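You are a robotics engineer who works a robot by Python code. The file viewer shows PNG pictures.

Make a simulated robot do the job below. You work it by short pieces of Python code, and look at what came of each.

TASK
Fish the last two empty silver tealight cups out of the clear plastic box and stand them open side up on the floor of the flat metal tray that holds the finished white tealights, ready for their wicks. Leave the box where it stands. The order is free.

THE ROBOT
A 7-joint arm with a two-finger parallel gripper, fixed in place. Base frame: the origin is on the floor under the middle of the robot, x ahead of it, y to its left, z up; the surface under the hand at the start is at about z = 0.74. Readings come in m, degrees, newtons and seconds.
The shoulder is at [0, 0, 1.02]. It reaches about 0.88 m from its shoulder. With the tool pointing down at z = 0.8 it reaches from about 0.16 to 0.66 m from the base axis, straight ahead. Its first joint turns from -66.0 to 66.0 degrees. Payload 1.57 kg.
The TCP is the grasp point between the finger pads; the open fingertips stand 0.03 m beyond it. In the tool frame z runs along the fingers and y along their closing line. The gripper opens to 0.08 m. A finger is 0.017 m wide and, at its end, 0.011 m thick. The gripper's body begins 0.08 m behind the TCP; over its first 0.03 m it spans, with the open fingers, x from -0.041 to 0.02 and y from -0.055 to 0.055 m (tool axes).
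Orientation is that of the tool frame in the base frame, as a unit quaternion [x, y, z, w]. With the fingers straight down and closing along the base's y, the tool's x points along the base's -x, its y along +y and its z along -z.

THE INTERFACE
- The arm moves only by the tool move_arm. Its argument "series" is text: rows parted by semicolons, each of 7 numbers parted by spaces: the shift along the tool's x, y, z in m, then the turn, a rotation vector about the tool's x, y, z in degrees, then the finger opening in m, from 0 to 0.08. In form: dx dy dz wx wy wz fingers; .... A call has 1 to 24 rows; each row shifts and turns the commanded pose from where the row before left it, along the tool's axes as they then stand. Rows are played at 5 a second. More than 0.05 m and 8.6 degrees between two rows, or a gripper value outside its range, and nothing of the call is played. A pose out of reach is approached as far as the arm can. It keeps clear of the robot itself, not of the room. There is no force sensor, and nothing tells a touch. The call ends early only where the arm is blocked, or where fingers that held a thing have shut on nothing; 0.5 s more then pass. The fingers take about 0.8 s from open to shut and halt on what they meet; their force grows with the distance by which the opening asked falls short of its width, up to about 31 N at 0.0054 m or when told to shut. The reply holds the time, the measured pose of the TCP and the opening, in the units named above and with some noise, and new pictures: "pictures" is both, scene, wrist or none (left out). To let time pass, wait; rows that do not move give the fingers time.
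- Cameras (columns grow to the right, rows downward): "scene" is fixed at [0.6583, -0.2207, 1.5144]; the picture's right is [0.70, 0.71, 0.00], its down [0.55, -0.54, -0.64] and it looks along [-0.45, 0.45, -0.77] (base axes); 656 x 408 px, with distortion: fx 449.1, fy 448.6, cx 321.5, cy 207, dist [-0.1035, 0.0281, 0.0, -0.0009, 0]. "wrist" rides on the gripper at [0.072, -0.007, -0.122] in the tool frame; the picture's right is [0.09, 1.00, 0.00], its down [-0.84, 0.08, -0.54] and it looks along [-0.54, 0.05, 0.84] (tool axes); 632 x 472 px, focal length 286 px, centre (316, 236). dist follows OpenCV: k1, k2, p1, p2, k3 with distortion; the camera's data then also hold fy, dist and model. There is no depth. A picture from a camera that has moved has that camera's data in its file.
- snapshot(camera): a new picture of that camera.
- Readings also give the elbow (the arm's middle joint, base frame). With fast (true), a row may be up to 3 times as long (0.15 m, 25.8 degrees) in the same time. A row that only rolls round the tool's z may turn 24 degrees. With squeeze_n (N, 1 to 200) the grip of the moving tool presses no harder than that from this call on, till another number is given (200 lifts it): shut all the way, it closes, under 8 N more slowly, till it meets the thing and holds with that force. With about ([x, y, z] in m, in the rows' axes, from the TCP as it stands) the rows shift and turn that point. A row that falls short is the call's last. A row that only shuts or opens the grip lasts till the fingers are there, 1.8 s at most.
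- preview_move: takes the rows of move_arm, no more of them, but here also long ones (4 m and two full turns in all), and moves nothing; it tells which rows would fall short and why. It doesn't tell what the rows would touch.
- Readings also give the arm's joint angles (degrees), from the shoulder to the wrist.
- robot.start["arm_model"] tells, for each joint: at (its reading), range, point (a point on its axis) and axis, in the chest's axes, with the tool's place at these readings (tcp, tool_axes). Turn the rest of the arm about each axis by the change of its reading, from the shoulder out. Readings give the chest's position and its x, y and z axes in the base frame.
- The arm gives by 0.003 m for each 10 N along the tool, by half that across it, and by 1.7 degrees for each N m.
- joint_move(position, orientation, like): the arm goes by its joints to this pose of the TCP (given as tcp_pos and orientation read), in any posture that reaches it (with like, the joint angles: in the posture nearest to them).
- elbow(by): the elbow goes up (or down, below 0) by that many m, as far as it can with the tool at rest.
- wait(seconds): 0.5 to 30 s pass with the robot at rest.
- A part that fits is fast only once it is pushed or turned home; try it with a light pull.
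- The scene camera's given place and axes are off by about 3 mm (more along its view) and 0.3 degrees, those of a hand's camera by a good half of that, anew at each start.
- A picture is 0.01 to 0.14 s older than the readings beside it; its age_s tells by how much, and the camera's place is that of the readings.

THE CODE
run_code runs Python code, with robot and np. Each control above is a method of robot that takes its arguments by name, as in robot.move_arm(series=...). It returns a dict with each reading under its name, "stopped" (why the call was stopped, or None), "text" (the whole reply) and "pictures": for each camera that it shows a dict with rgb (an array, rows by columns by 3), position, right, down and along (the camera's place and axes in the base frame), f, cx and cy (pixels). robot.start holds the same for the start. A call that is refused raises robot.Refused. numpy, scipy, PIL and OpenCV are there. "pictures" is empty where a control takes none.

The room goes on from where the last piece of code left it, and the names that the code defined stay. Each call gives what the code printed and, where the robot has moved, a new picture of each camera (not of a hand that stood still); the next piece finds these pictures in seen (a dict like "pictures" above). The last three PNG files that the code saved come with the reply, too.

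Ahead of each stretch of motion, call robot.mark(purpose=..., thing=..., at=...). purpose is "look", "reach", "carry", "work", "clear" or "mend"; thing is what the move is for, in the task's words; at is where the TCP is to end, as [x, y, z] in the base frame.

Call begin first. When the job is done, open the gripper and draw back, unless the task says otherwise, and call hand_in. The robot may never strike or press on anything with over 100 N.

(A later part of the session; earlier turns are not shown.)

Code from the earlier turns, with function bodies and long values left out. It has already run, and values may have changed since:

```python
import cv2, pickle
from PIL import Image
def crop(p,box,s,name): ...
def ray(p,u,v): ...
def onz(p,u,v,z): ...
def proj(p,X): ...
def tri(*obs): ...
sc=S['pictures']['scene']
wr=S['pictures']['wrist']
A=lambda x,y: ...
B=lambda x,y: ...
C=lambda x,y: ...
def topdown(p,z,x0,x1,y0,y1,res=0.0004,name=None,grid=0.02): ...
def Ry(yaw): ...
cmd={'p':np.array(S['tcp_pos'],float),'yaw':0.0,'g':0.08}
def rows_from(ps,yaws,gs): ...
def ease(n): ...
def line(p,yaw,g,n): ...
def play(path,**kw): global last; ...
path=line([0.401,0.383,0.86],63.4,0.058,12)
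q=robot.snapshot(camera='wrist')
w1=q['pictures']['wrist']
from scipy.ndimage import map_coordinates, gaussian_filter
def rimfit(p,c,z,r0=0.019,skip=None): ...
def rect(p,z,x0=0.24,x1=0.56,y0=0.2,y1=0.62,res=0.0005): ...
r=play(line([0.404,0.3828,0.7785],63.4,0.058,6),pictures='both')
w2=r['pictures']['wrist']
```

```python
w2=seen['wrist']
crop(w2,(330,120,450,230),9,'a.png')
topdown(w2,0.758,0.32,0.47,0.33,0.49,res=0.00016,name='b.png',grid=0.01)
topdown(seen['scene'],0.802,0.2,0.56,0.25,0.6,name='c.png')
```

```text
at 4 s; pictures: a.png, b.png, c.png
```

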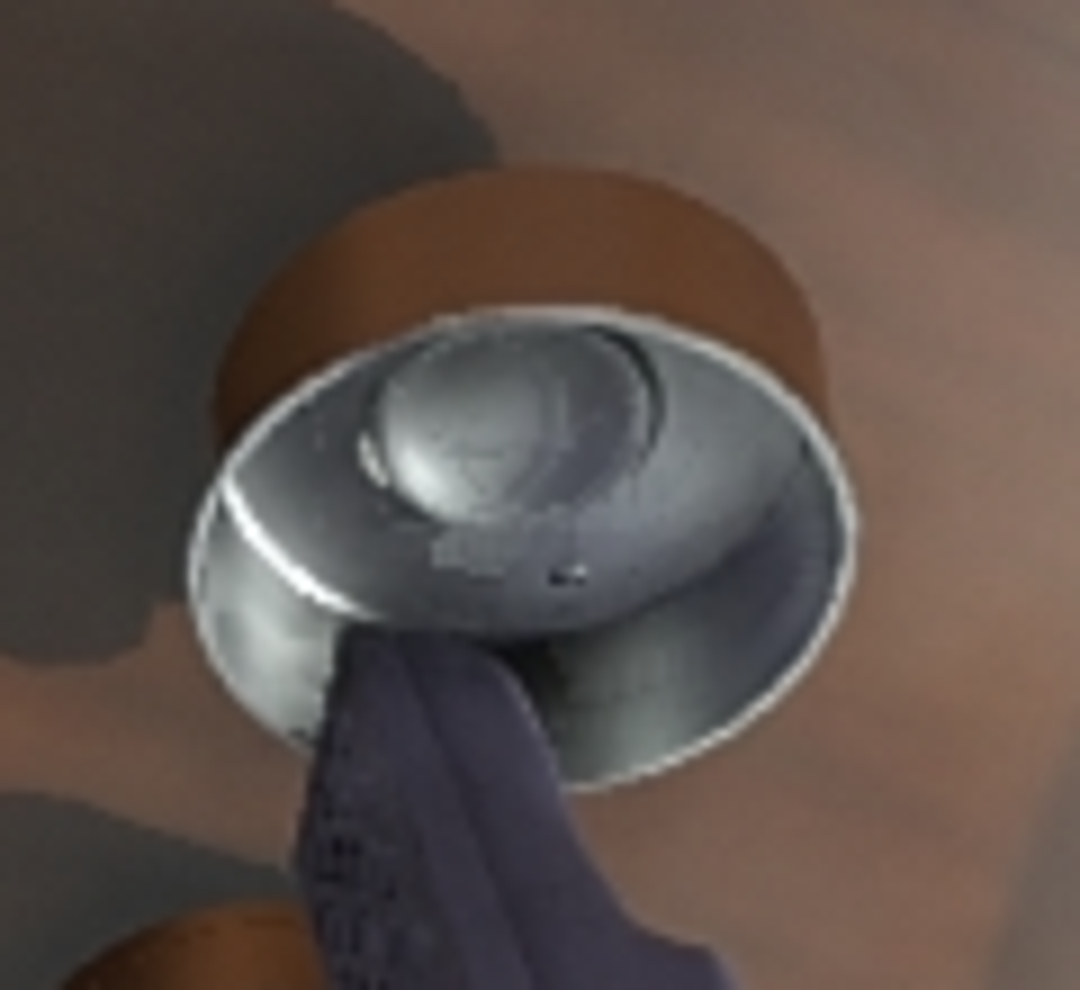

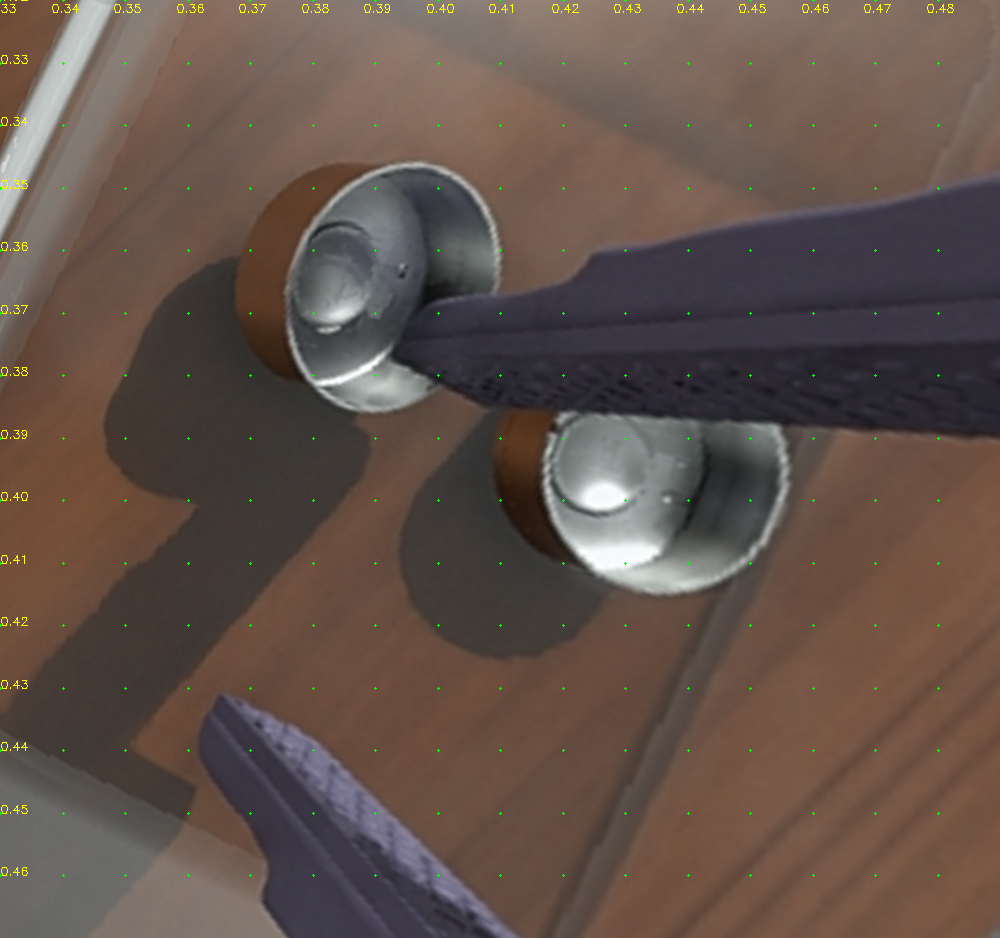

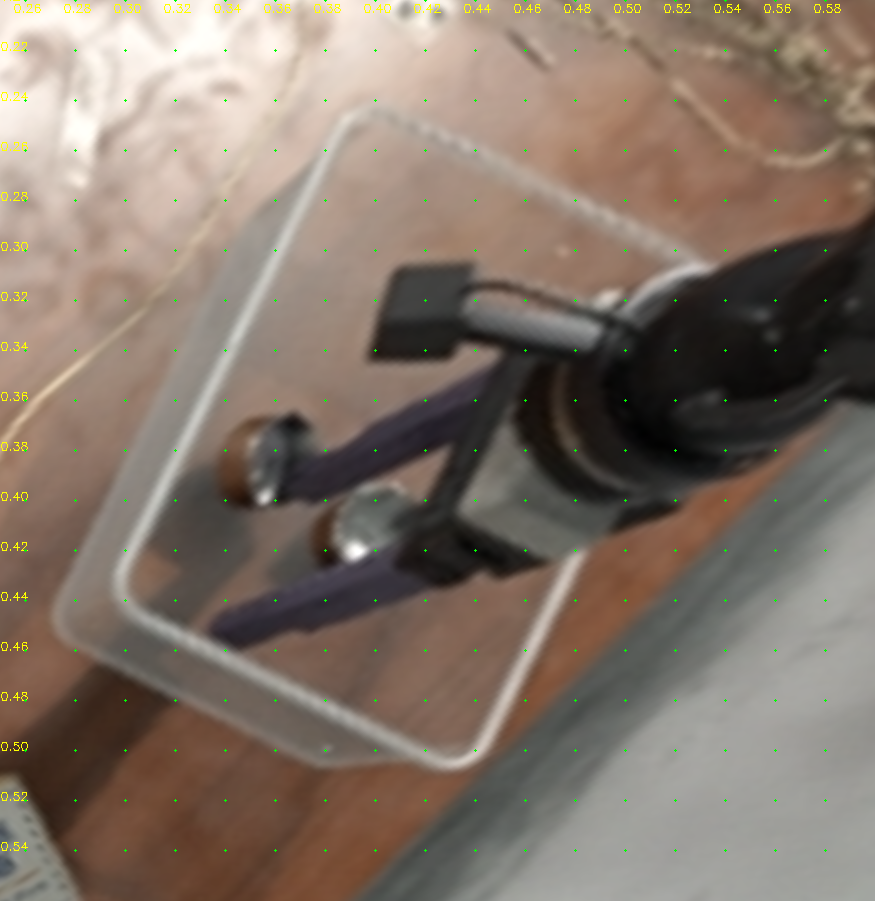

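```python
robot.mark(purpose='mend',thing='first empty silver tealight cup',at=[0.404,0.384,0.81])
r=play(line([0.404,0.3828,0.81],63.4,0.058,5),pictures='both')
w3=robot.snapshot(camera='wrist')['pictures']['wrist']
topdown(w3,0.758,0.32,0.47,0.33,0.49,res=0.00016,name='b.png',grid=0.01)
```

```text
None cmd [0.404  0.3828 0.81  ] 
 time: 5.7
tcp_pos: [0.4037, 0.3828, 0.8092]
orientation: [-0.524, 0.851, -0.001, 0.0]
finger_gap: 0.0578
joint angles: [-43.5, 49.2, 14.2, 67.2, 0.0, 49.4, -19.8]
elbow: [0.2313, 0.2191, 1.1996]
joints allow a turn about the tool's z of: [190.0, -150.0]
chest position: [0.0006, 0.0001, 1.0209]
chest axes: [[1.0, 0.0, 0.0], [0.0, 1.0, 0.0], [0.0, 0.0, 1.0]]
at 6 s; pictures: scene, wrist, b.png
```

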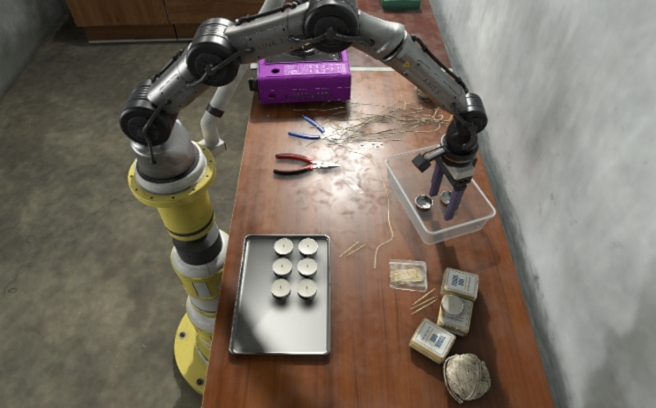

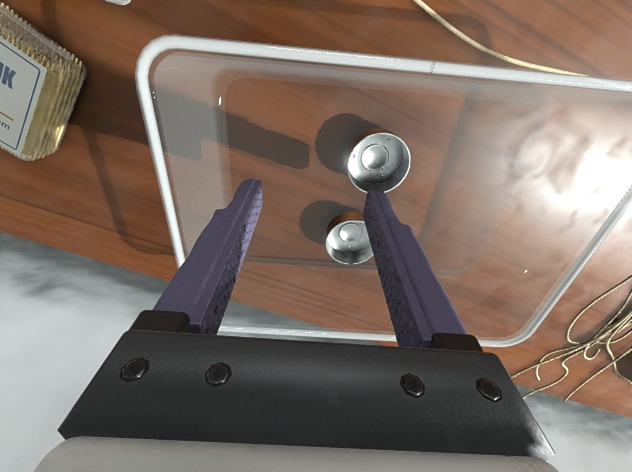

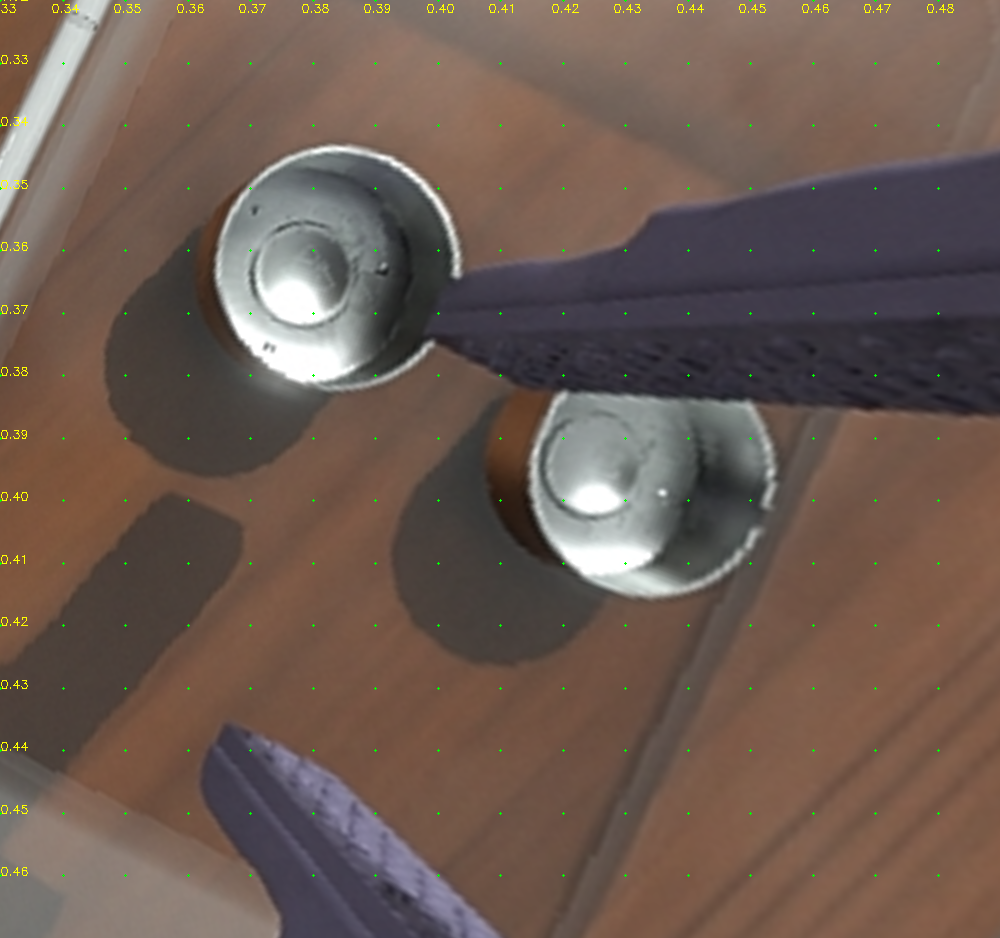

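```python
c1,sc1=rimfit(w3,(0.3628,0.384),0.7585,0.0195);c2,sc2=rimfit(w3,(0.3962,0.4345),0.7585,0.0195);print(c1,sc1,c2,sc2)
ty=Ry(63.4).apply([0,1,0])[:2]
g1=c1[:2]+0.0016*ty;g2=c2[:2]+0.0016*ty
robot.mark(purpose='reach',thing='first empty silver tealight cup',at=[*map(float,g1),0.778])
r=play(line([*g1,0.798],63.4,0.058,4),pictures='wrist')
c,s=rimfit(r['pictures']['wrist'],c1,0.7585,0.0195);print(c,s)
if s>35 and np.linalg.norm(c[:2]-c1[:2])<0.003:
    r=play(line([*g1,0.778],63.4,0.058,3),pictures='wrist')
    w4=r['pictures']['wrist'];print(rimfit(w4,c1,0.7585,0.0195));crop(w4,(230,130,420,290),6,'a.png')
```

```text
[0.3629 0.384  0.0196] 96 [0.3959 0.434  0.0196] 66
None cmd [0.3614 0.3847 0.798 ] 
 time: 6.9
tcp_pos: [0.362, 0.3844, 0.7984]
orientation: [-0.524, 0.851, 0.0, 0.0]
finger_gap: 0.0578
joint angles: [-46.7, 44.6, 18.0, 74.1, 0.0, 43.3, -16.5]
elbow: [0.2096, 0.2224, 1.2076]
joints allow a turn about the tool's z of: [190.0, -150.0]
chest position: [0.0006, 0.0001, 1.0209]
chest axes: [[1.0, 0.0, 0.0], [0.0, 1.0, 0.0], [0.0, 0.0, 1.0]]
[0.3639 0.384  0.0194] 108
None cmd [0.3614 0.3847 0.778 ] 
 time: 7.9
tcp_pos: [0.3619, 0.3855, 0.7791]
orientation: [-0.524, 0.851, 0.0, -0.001]
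finger_gap: 0.0578
joint angles: [-46.8, 46.6, 18.6, 73.1, 0.1, 41.7, -16.5]
elbow: [0.2144, 0.2296, 1.1967]
joints allow a turn about the tool's z of: [190.0, -150.0]
chest position: [0.0006, 0.0001, 1.0209]
chest axes: [[1.0, 0.0, 0.0], [0.0, 1.0, 0.0], [0.0, 0.0, 1.0]]
(array([0.365 , 0.3852, 0.0197]), 97)
at 8 s; pictures: scene, wrist, a.png
```

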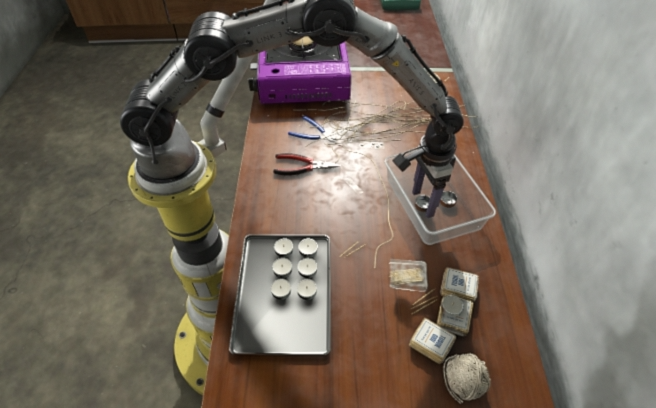

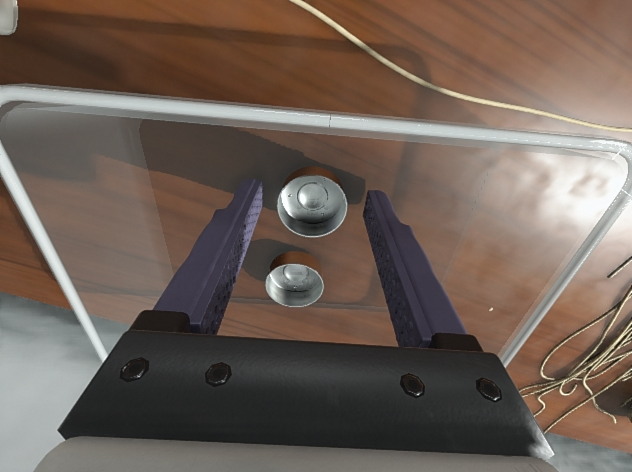

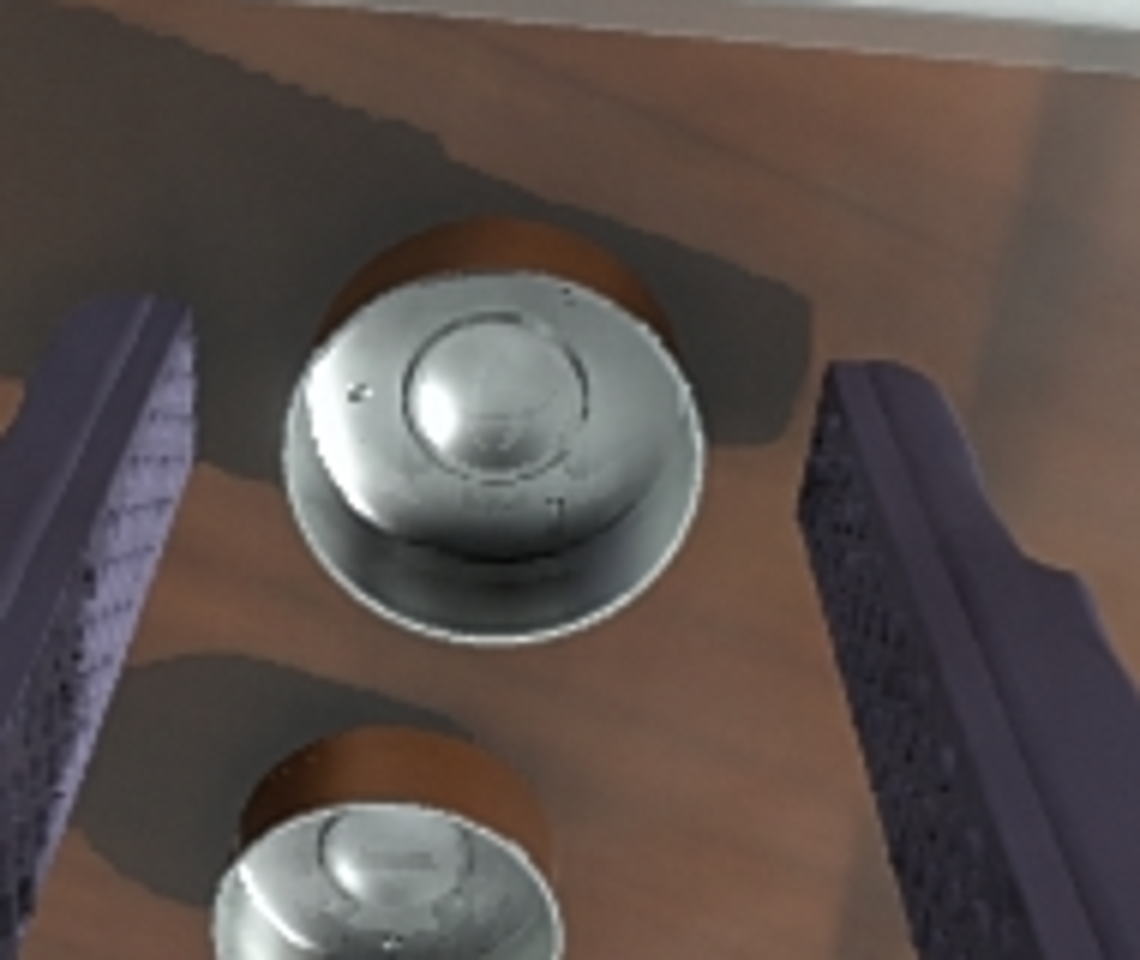

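```python
r=play(([cmd['p']],[cmd['yaw']],[0.0]),squeeze_n=4,pictures='wrist')
w5=robot.snapshot(camera='wrist')['pictures']['wrist'];print(rimfit(w5,c1,0.7585,0.0195));crop(w5,(230,130,420,290),6,'a.png')
zg1=r['tcp_pos'][2]
topdown(sc,0.745,0.14,0.48,-0.15,0.2,res=0.0004,name='b.png')
topdown(wr,0.745,0.14,0.48,-0.15,0.2,res=0.0004,name='c.png')
```

```text
None cmd [0.3614 0.3847 0.778 ] 
 time: 9.6
tcp_pos: [0.3615, 0.3851, 0.7792]
orientation: [-0.524, 0.851, 0.0, -0.001]
finger_gap: 0.0373
joint angles: [-46.8, 46.5, 18.6, 73.2, 0.1, 41.7, -16.5]
elbow: [0.2165, 0.23, 1.1995]
joints allow a turn about the tool's z of: [190.0, -150.0]
chest position: [0.0006, 0.0001, 1.0209]
chest axes: [[1.0, 0.0, 0.0], [0.0, 1.0, 0.0], [0.0, 0.0, 1.0]]
(array([0.364 , 0.385 , 0.0193]), 68)
at 10 s; pictures: scene, wrist, a.png, b.png, c.png
```

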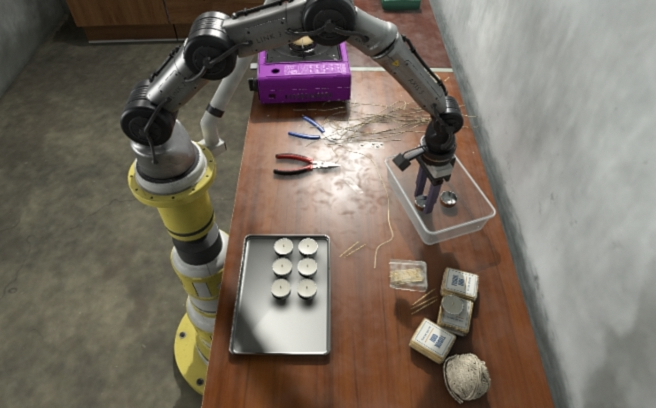

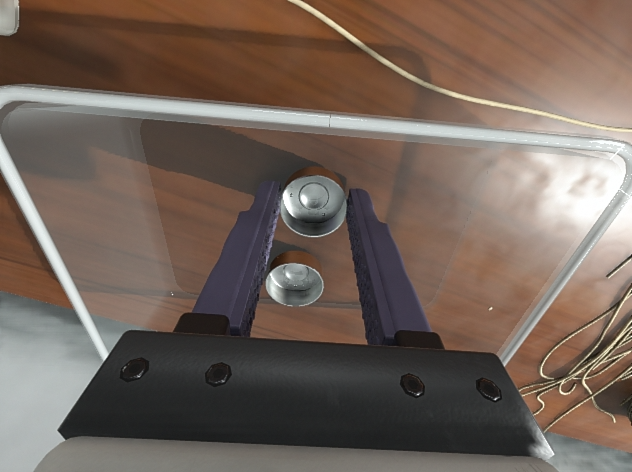

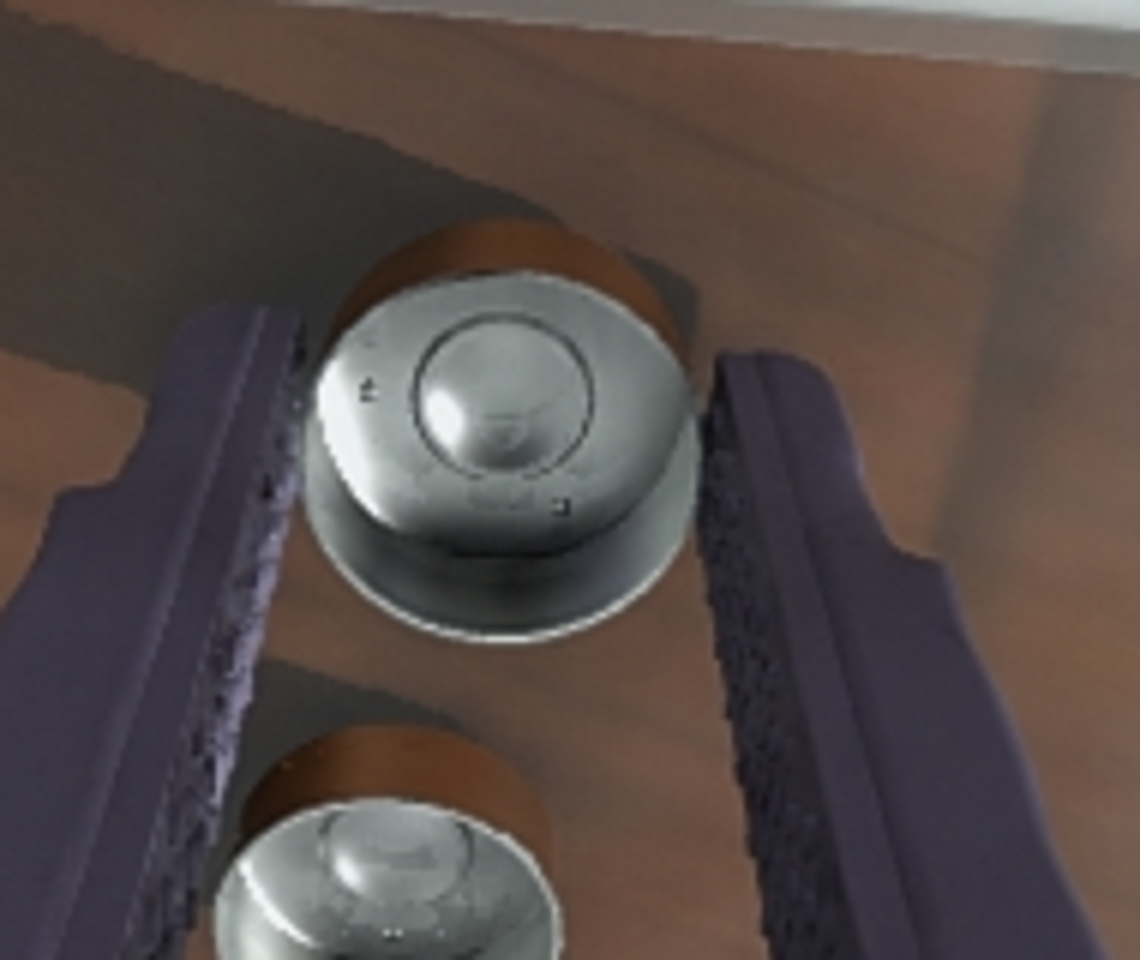

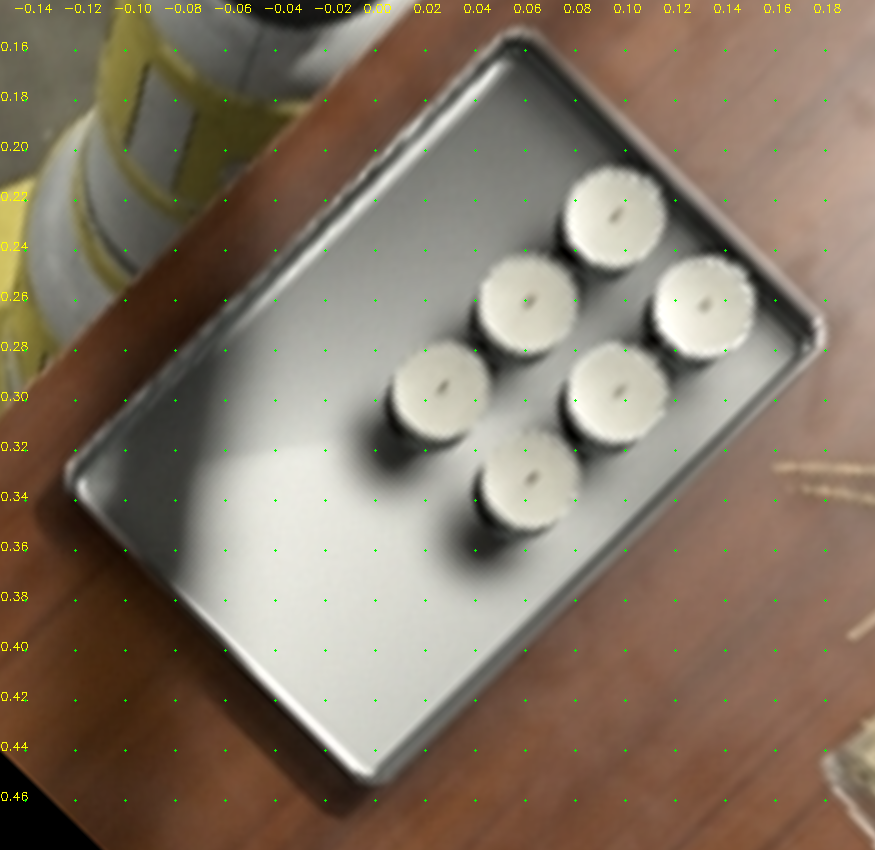

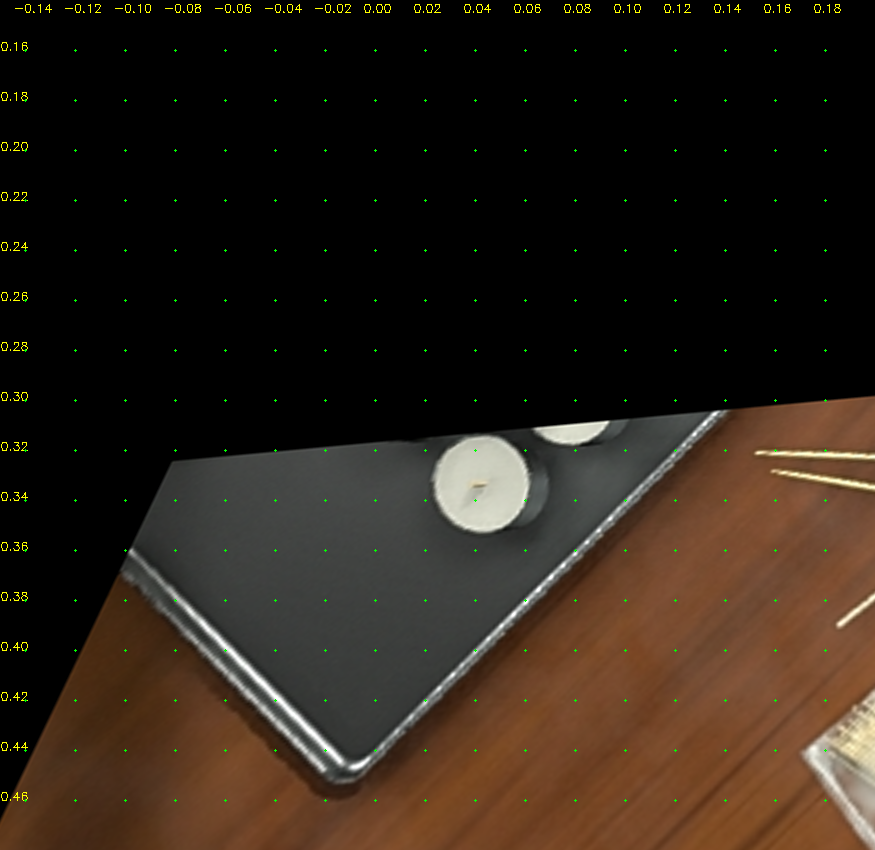

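```python
def arc(p,yaw,g,ztop,n,rad=0.05):
    a=cmd['p'];b=np.array(p,float);u=b-a;u[2]=0;L=np.linalg.norm(u);u/=L;Z=np.array([0,0,1.])
    ra=min(rad,ztop-a[2]);rb=min(rad,ztop-b[2]);h=min(L/2,0.12)
    A_=np.array([*a[:2],ztop]);B_=np.array([*b[:2],ztop]);t=np.linspace(0,1,40)[:,None]
    bez=lambda p0,p1,p2:(1-t)**2*p0+2*t*(1-t)*p1+t*t*p2
    P=np.vstack([a,bez(A_-ra*Z,A_,A_+h*u),bez(B_-h*u,B_,B_-rb*Z),b])
    d=np.r_[0,np.cumsum(np.linalg.norm(np.diff(P,axis=0),axis=1))]
    v=np.minimum(1,np.minimum(np.arange(n)+0.7,np.arange(n)[::-1]+0.5)/3.5);s=np.cumsum(v)/v.sum()*d[-1]
    ps=np.stack([np.interp(s,d,P[:,i]) for i in range(3)],1)
    k=np.clip((ps-a)@u/L,0,1)
    return list(ps),list(cmd['yaw']+(yaw-cmd['yaw'])*k),[g]*n
P1=np.array([0.3457,-0.0318]);P2=np.array([0.3825,0.005])
path=arc([*P1,0.80],45,0.0,0.88,18)
print(np.array(path[0]));pv=robot.preview_move(series=rows_from(*path))['text'];print(pv)
if 'every row is in reach' in pv:
    robot.mark(purpose='carry',thing='first empty silver tealight cup',at=[*map(float,P1),0.778])
    r=play(path,pictures='wrist')
    w6=robot.snapshot(camera='wrist')['pictures']['wrist'];crop(w6,(230,130,420,290),6,'a.png')
    topdown(w6,0.758,0.24,0.48,-0.15,0.15,res=0.0003,name='b.png')
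```

```text
[[ 0.3614  0.3847  0.7854]
 [ 0.3614  0.3847  0.8033]
 [ 0.3614  0.3846  0.8318]
 [ 0.3607  0.3659  0.8617]
 [ 0.3594  0.3314  0.8744]
 [ 0.358   0.2949  0.8791]
 [ 0.3567  0.258   0.88  ]
 [ 0.3553  0.2211  0.88  ]
 [ 0.3539  0.1843  0.88  ]
 [ 0.3525  0.1474  0.88  ]
 [ 0.3511  0.1105  0.88  ]
 [ 0.3497  0.0736  0.8798]
 [ 0.3483  0.0369  0.877 ]
 [ 0.3469  0.0011  0.8686]
 [ 0.3459 -0.0277  0.8468]
 [ 0.3457 -0.0318  0.8211]
 [ 0.3457 -0.0318  0.8053]
 [ 0.3457 -0.0318  0.8   ]]
every row is in reach
None cmd [ 0.3457 -0.0318  0.8   ] 
 time: 13.6
tcp_pos: [0.3472, -0.0319, 0.7993]
orientation: [-0.384, 0.923, 0.001, 0.001]
finger_gap: 0.0373
joint angles: [5.3, 20.1, 31.5, 109.5, 0.4, 18.8, -50.6]
elbow: [0.2251, -0.0209, 1.2896]
joints allow a turn about the tool's z of: [220.0, -120.0]
chest position: [0.0006, 0.0001, 1.0209]
chest axes: [[1.0, 0.0, 0.0], [0.0, 1.0, 0.0], [0.0, 0.0, 1.0]]
at 14 s; pictures: scene, wrist, a.png, b.png
```

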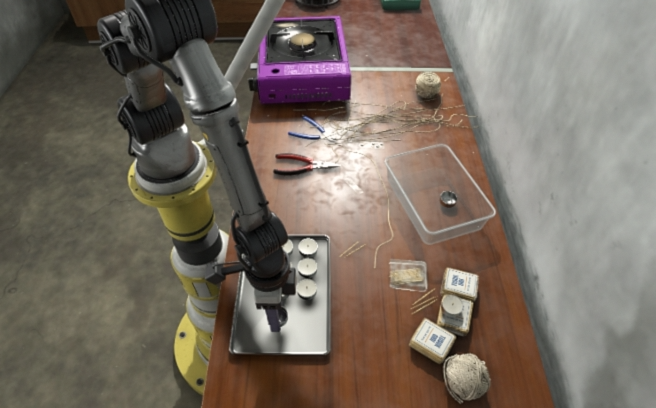

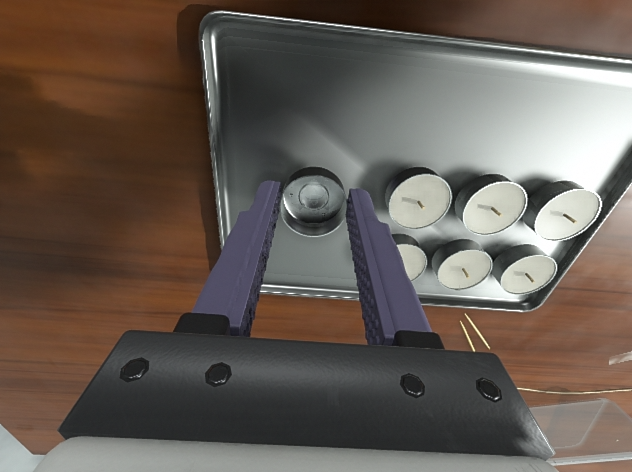

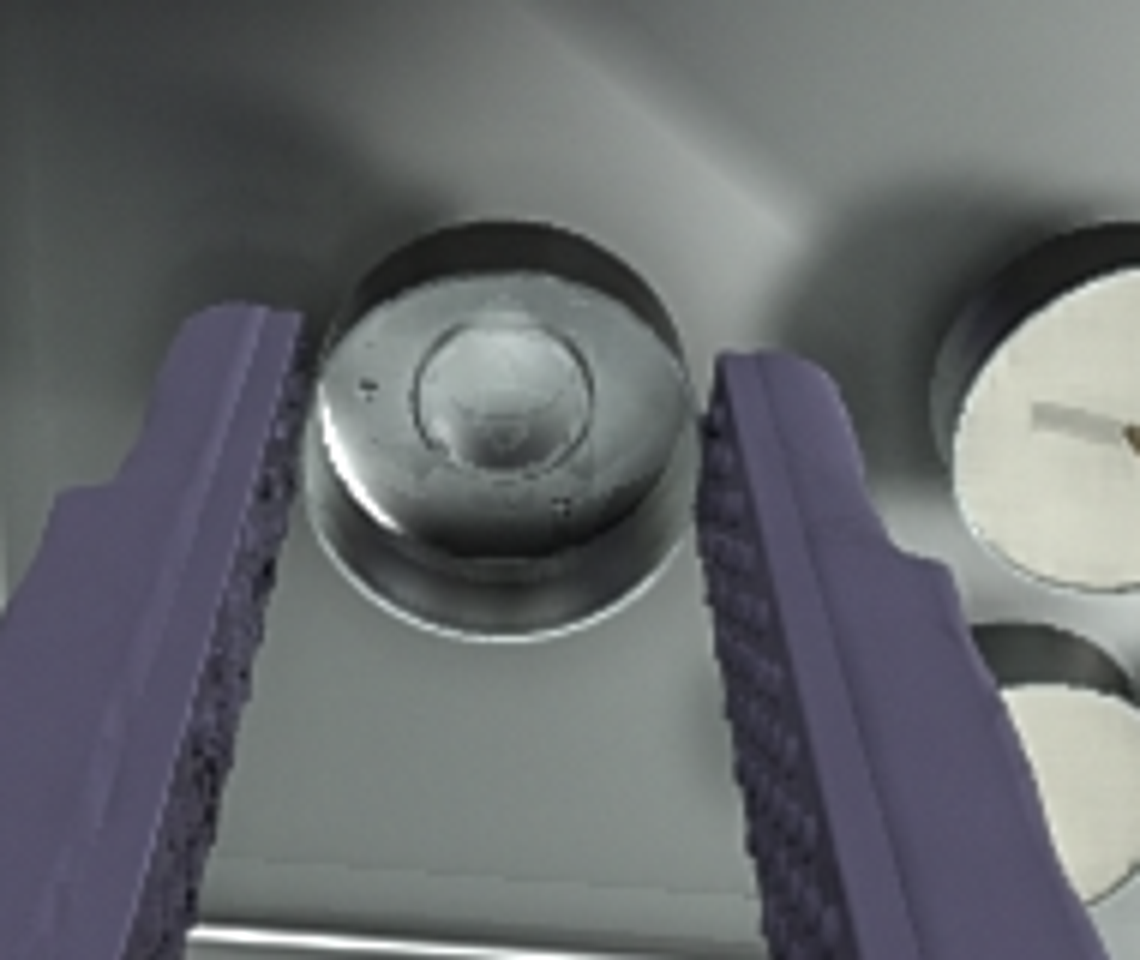

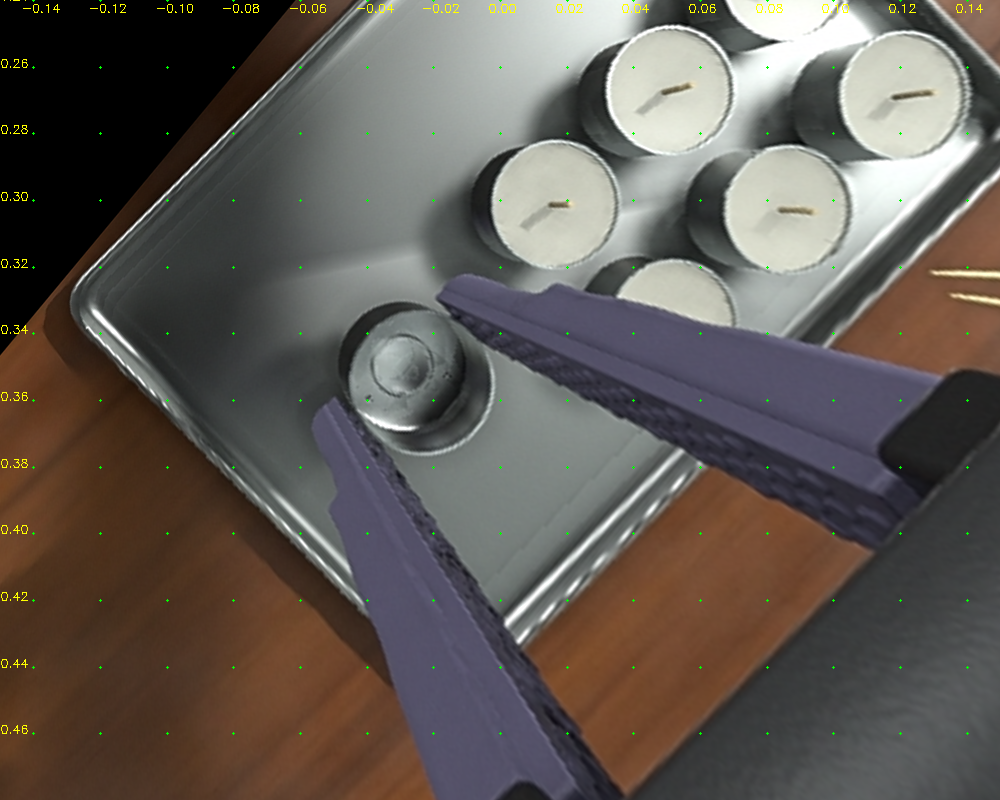

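```python
r=play(line([*P1,0.7775],45,0.0,4),pictures='wrist');crop(r['pictures']['wrist'],(230,130,420,290),5,'a.png')
robot.mark(purpose='clear',thing='first empty silver tealight cup',at=[*map(float,P1),0.7775])
r=play(([cmd['p']],[45],[0.052]),pictures='wrist')
w7=robot.snapshot(camera='wrist')['pictures']['wrist'];crop(w7,(230,130,420,290),5,'b.png')
s7=robot.snapshot(camera='scene')['pictures']['scene'];crop(s7,(370,130,510,260),7,'c.png')
```

```text
None cmd [ 0.3457 -0.0318  0.7775] 
 time: 14.7
tcp_pos: [0.3463, -0.0314, 0.7796]
orientation: [-0.384, 0.923, 0.0, 0.002]
finger_gap: 0.0373
joint angles: [5.3, 22.5, 33.1, 108.4, 0.5, 15.7, -50.8]
elbow: [0.237, -0.0224, 1.2693]
joints allow a turn about the tool's z of: [220.0, -120.0]
chest position: [0.0006, 0.0001, 1.0209]
chest axes: [[1.0, 0.0, 0.0], [0.0, 1.0, 0.0], [0.0, 0.0, 1.0]]
None cmd [ 0.3457 -0.0318  0.7775] 
 time: 15.3
tcp_pos: [0.3447, -0.0317, 0.7784]
orientation: [-0.383, 0.924, -0.001, -0.002]
finger_gap: 0.0523
joint angles: [5.0, 22.7, 33.1, 108.4, -0.8, 15.9, -49.2]
elbow: [0.2403, -0.0222, 1.2709]
joints allow a turn about the tool's z of: [220.0, -120.0]
chest position: [0.0006, 0.0001, 1.0209]
chest axes: [[1.0, 0.0, 0.0], [0.0, 1.0, 0.0], [0.0, 0.0, 1.0]]
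at 15 s; pictures: scene, wrist, a.png, b.png, c.png
```

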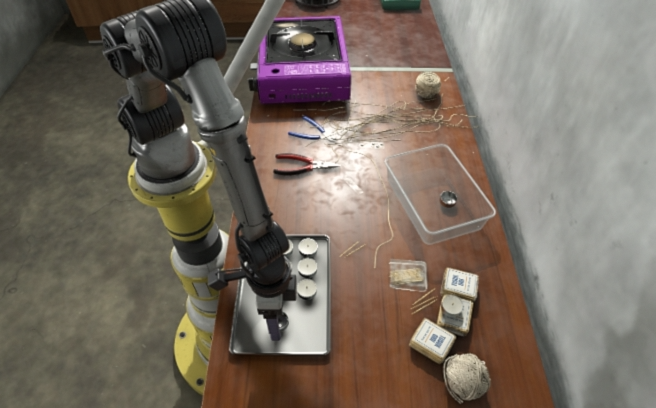

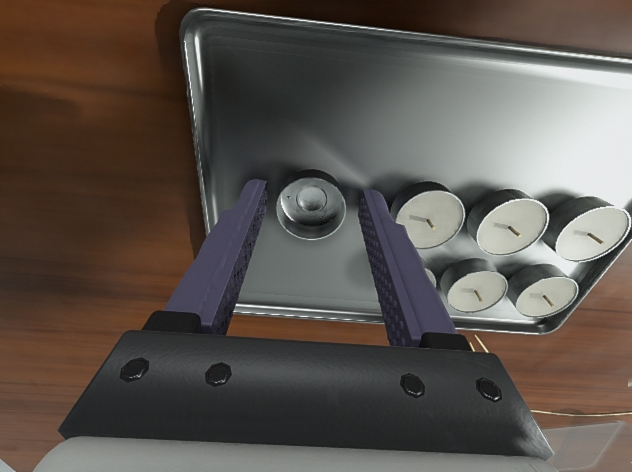

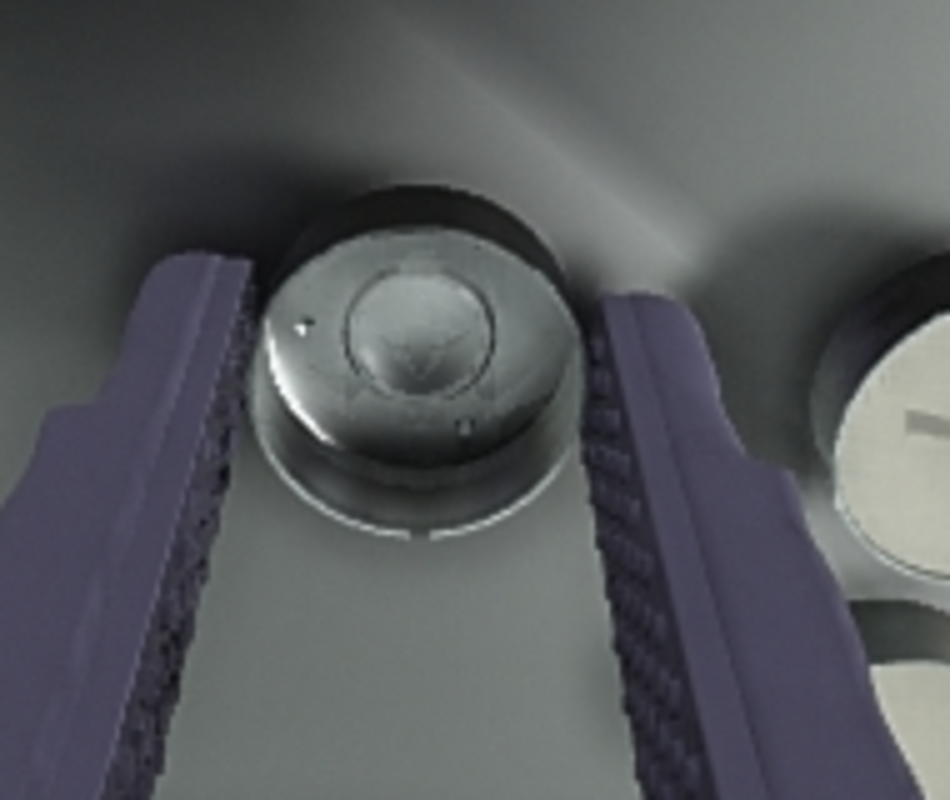

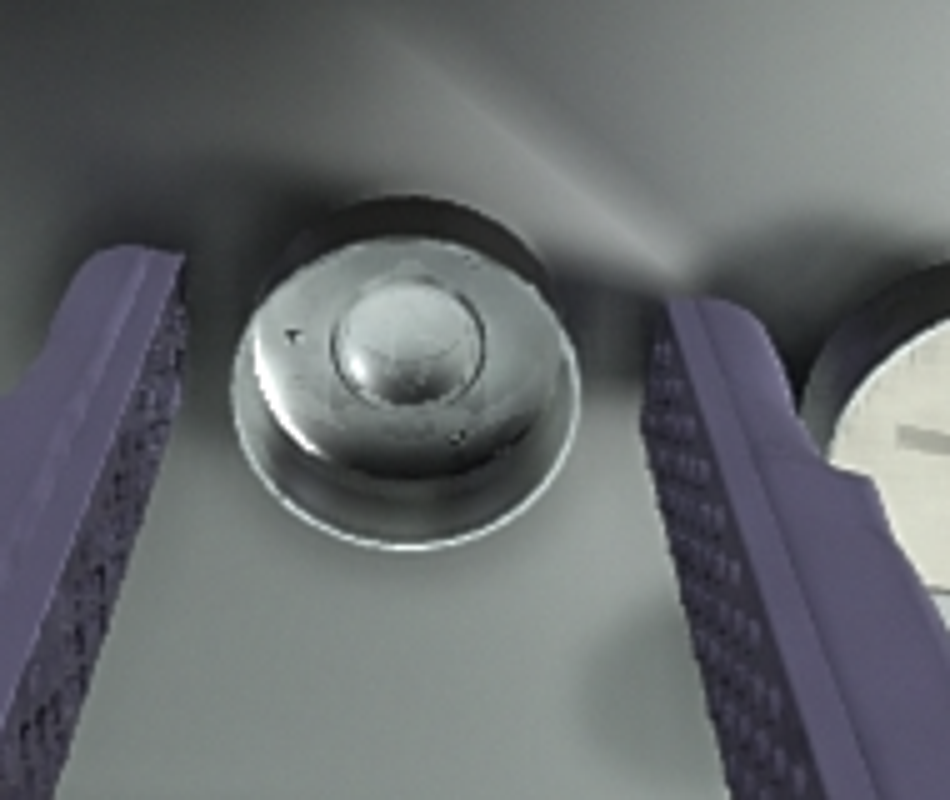

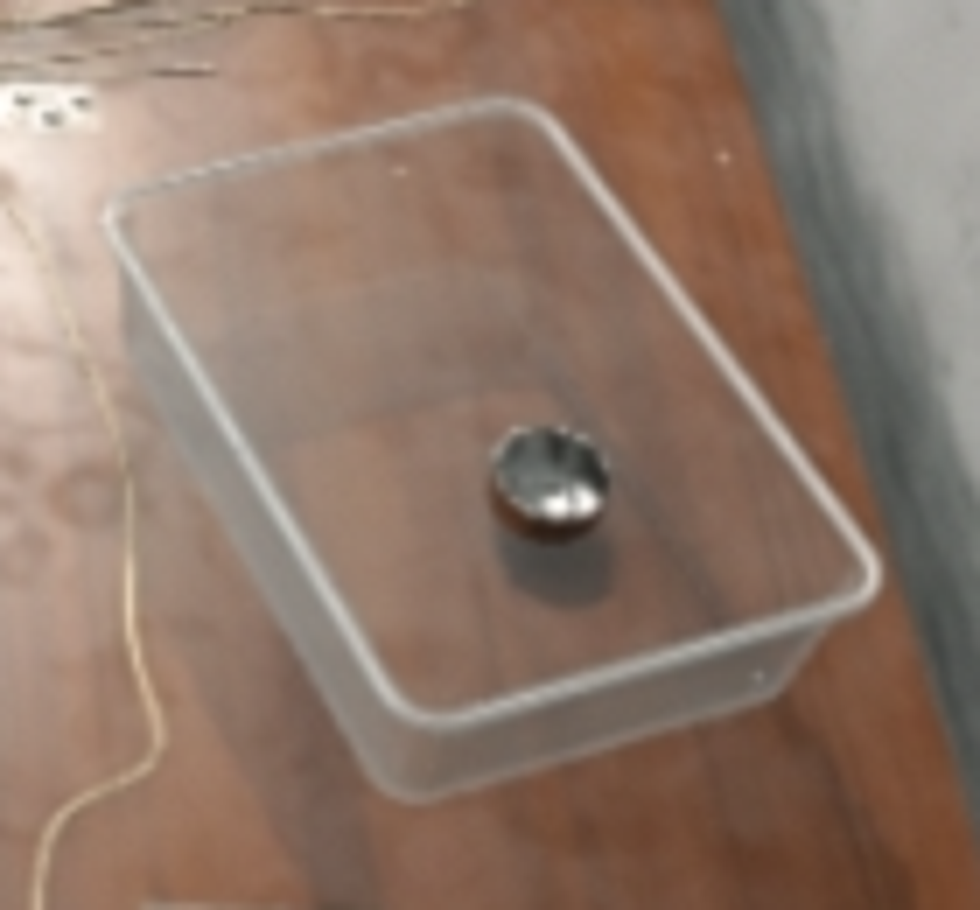

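```python
path=arc([*g2,0.802],63.4,0.058,0.88,19)
path[2][:4]=[0.052]*4
print(np.array(path[0]));pv=robot.preview_move(series=rows_from(*path))['text'];print(pv)
if 'every row is in reach' in pv:
    robot.mark(purpose='reach',thing='second empty silver tealight cup',at=[*map(float,g2),0.778])
    r=play(path,pictures='wrist')
    w8=robot.snapshot(camera='wrist')['pictures']['wrist'];print(rimfit(w8,c2,0.7585,0.0195))
    topdown(w8,0.758,0.32,0.47,0.35,0.51,res=0.00016,name='b.png',grid=0.01)
```

```text
[[ 0.3457 -0.0318  0.7851]
 [ 0.3457 -0.0318  0.8034]
 [ 0.3457 -0.0317  0.8326]
 [ 0.3478 -0.0117  0.8626]
 [ 0.3515  0.0237  0.8749]
 [ 0.3554  0.061   0.8793]
 [ 0.3593  0.0985  0.88  ]
 [ 0.3632  0.1361  0.88  ]
 [ 0.3672  0.1737  0.88  ]
 [ 0.3711  0.2113  0.88  ]
 [ 0.375   0.2488  0.88  ]
 [ 0.3789  0.2864  0.88  ]
 [ 0.3829  0.324   0.8799]
 [ 0.3868  0.3615  0.8776]
 [ 0.3906  0.3982  0.87  ]
 [ 0.3938  0.429   0.8494]
 [ 0.3944  0.4347  0.8236]
 [ 0.3944  0.4347  0.8074]
 [ 0.3944  0.4347  0.802 ]]
every row is in reach
None cmd [0.3944 0.4347 0.802 ] 
 time: 19.5
tcp_pos: [0.3954, 0.4363, 0.804]
orientation: [-0.525, 0.851, 0.002, -0.001]
finger_gap: 0.0583
joint angles: [-47.7, 56.2, 11.2, 57.7, 0.2, 54.9, -15.8]
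elbow: [0.2255, 0.2476, 1.1685]
joints allow a turn about the tool's z of: [180.0, -150.0]
chest position: [0.0006, 0.0001, 1.0209]
chest axes: [[1.0, 0.0, 0.0], [0.0, 1.0, 0.0], [0.0, 0.0, 1.0]]
(array([0.3963, 0.4338, 0.0194]), 89)
at 20 s; pictures: scene, wrist, b.png
```

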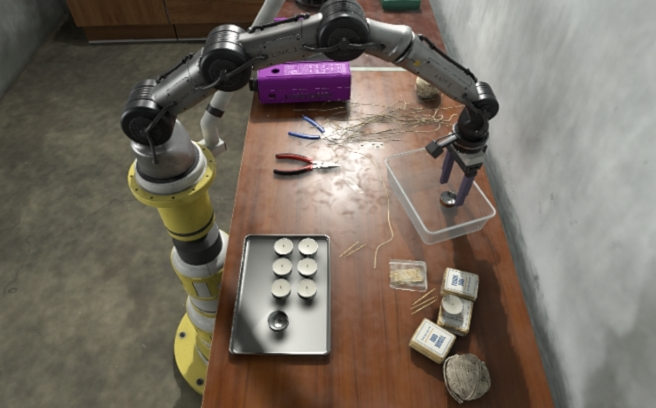

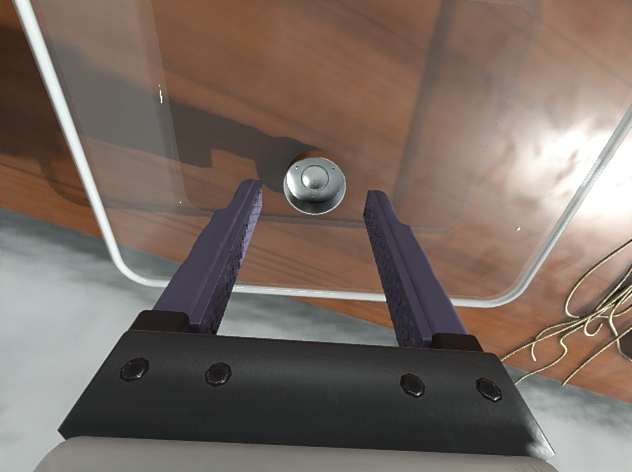

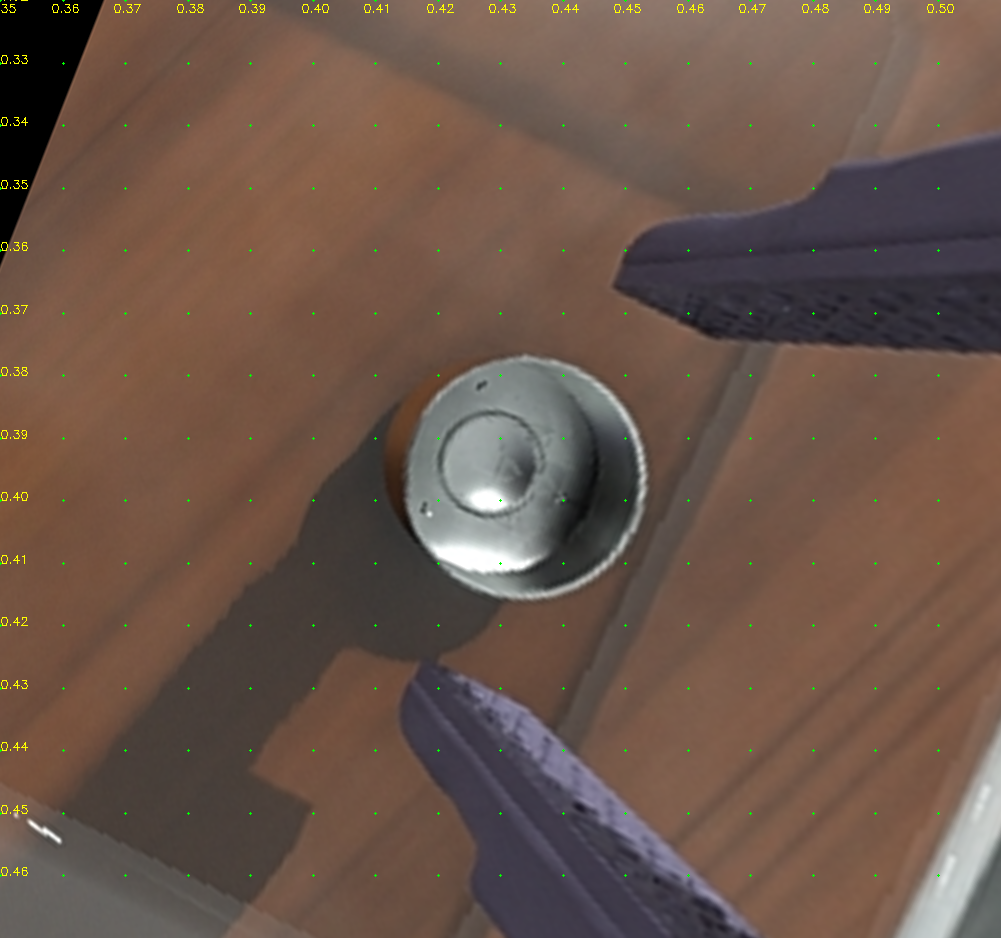

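```python
r=play(line([0.3942,0.434,0.778],63.4,0.058,4),pictures='wrist')
w9=robot.snapshot(camera='wrist')['pictures']['wrist'];c,s=rimfit(w9,c2,0.7585,0.0195);print(c,s)
if s>35 and np.linalg.norm(c[:2]-c2[:2])<0.004 and r['tcp_pos'][2]<0.7815:
    r=play(([cmd['p']],[cmd['yaw']],[0.0]),squeeze_n=4,pictures='wrist')
    crop(r['pictures']['wrist'],(230,130,420,290),5,'a.png')
```

```text
None cmd [0.3942 0.434  0.778 ] 
 time: 20.7
tcp_pos: [0.3944, 0.4366, 0.7781]
orientation: [-0.525, 0.851, 0.002, -0.001]
finger_gap: 0.0583
joint angles: [-47.8, 57.9, 12.3, 57.5, 0.2, 52.4, -15.8]
elbow: [0.2263, 0.2514, 1.1542]
joints allow a turn about the tool's z of: [180.0, -150.0]
chest position: [0.0006, 0.0001, 1.0209]
chest axes: [[1.0, 0.0, 0.0], [0.0, 1.0, 0.0], [0.0, 0.0, 1.0]]
[0.3961 0.4342 0.0194] 89
None cmd [0.3942 0.434  0.778 ] 
 time: 22.5
tcp_pos: [0.3944, 0.4365, 0.778]
orientation: [-0.525, 0.851, 0.002, -0.001]
finger_gap: 0.0375
joint angles: [-47.8, 57.9, 12.3, 57.5, 0.2, 52.4, -15.8]
elbow: [0.2263, 0.2514, 1.1542]
joints allow a turn about the tool's z of: [180.0, -150.0]
chest position: [0.0006, 0.0001, 1.0209]
chest axes: [[1.0, 0.0, 0.0], [0.0, 1.0, 0.0], [0.0, 0.0, 1.0]]
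at 23 s; pictures: scene, wrist, a.png
```

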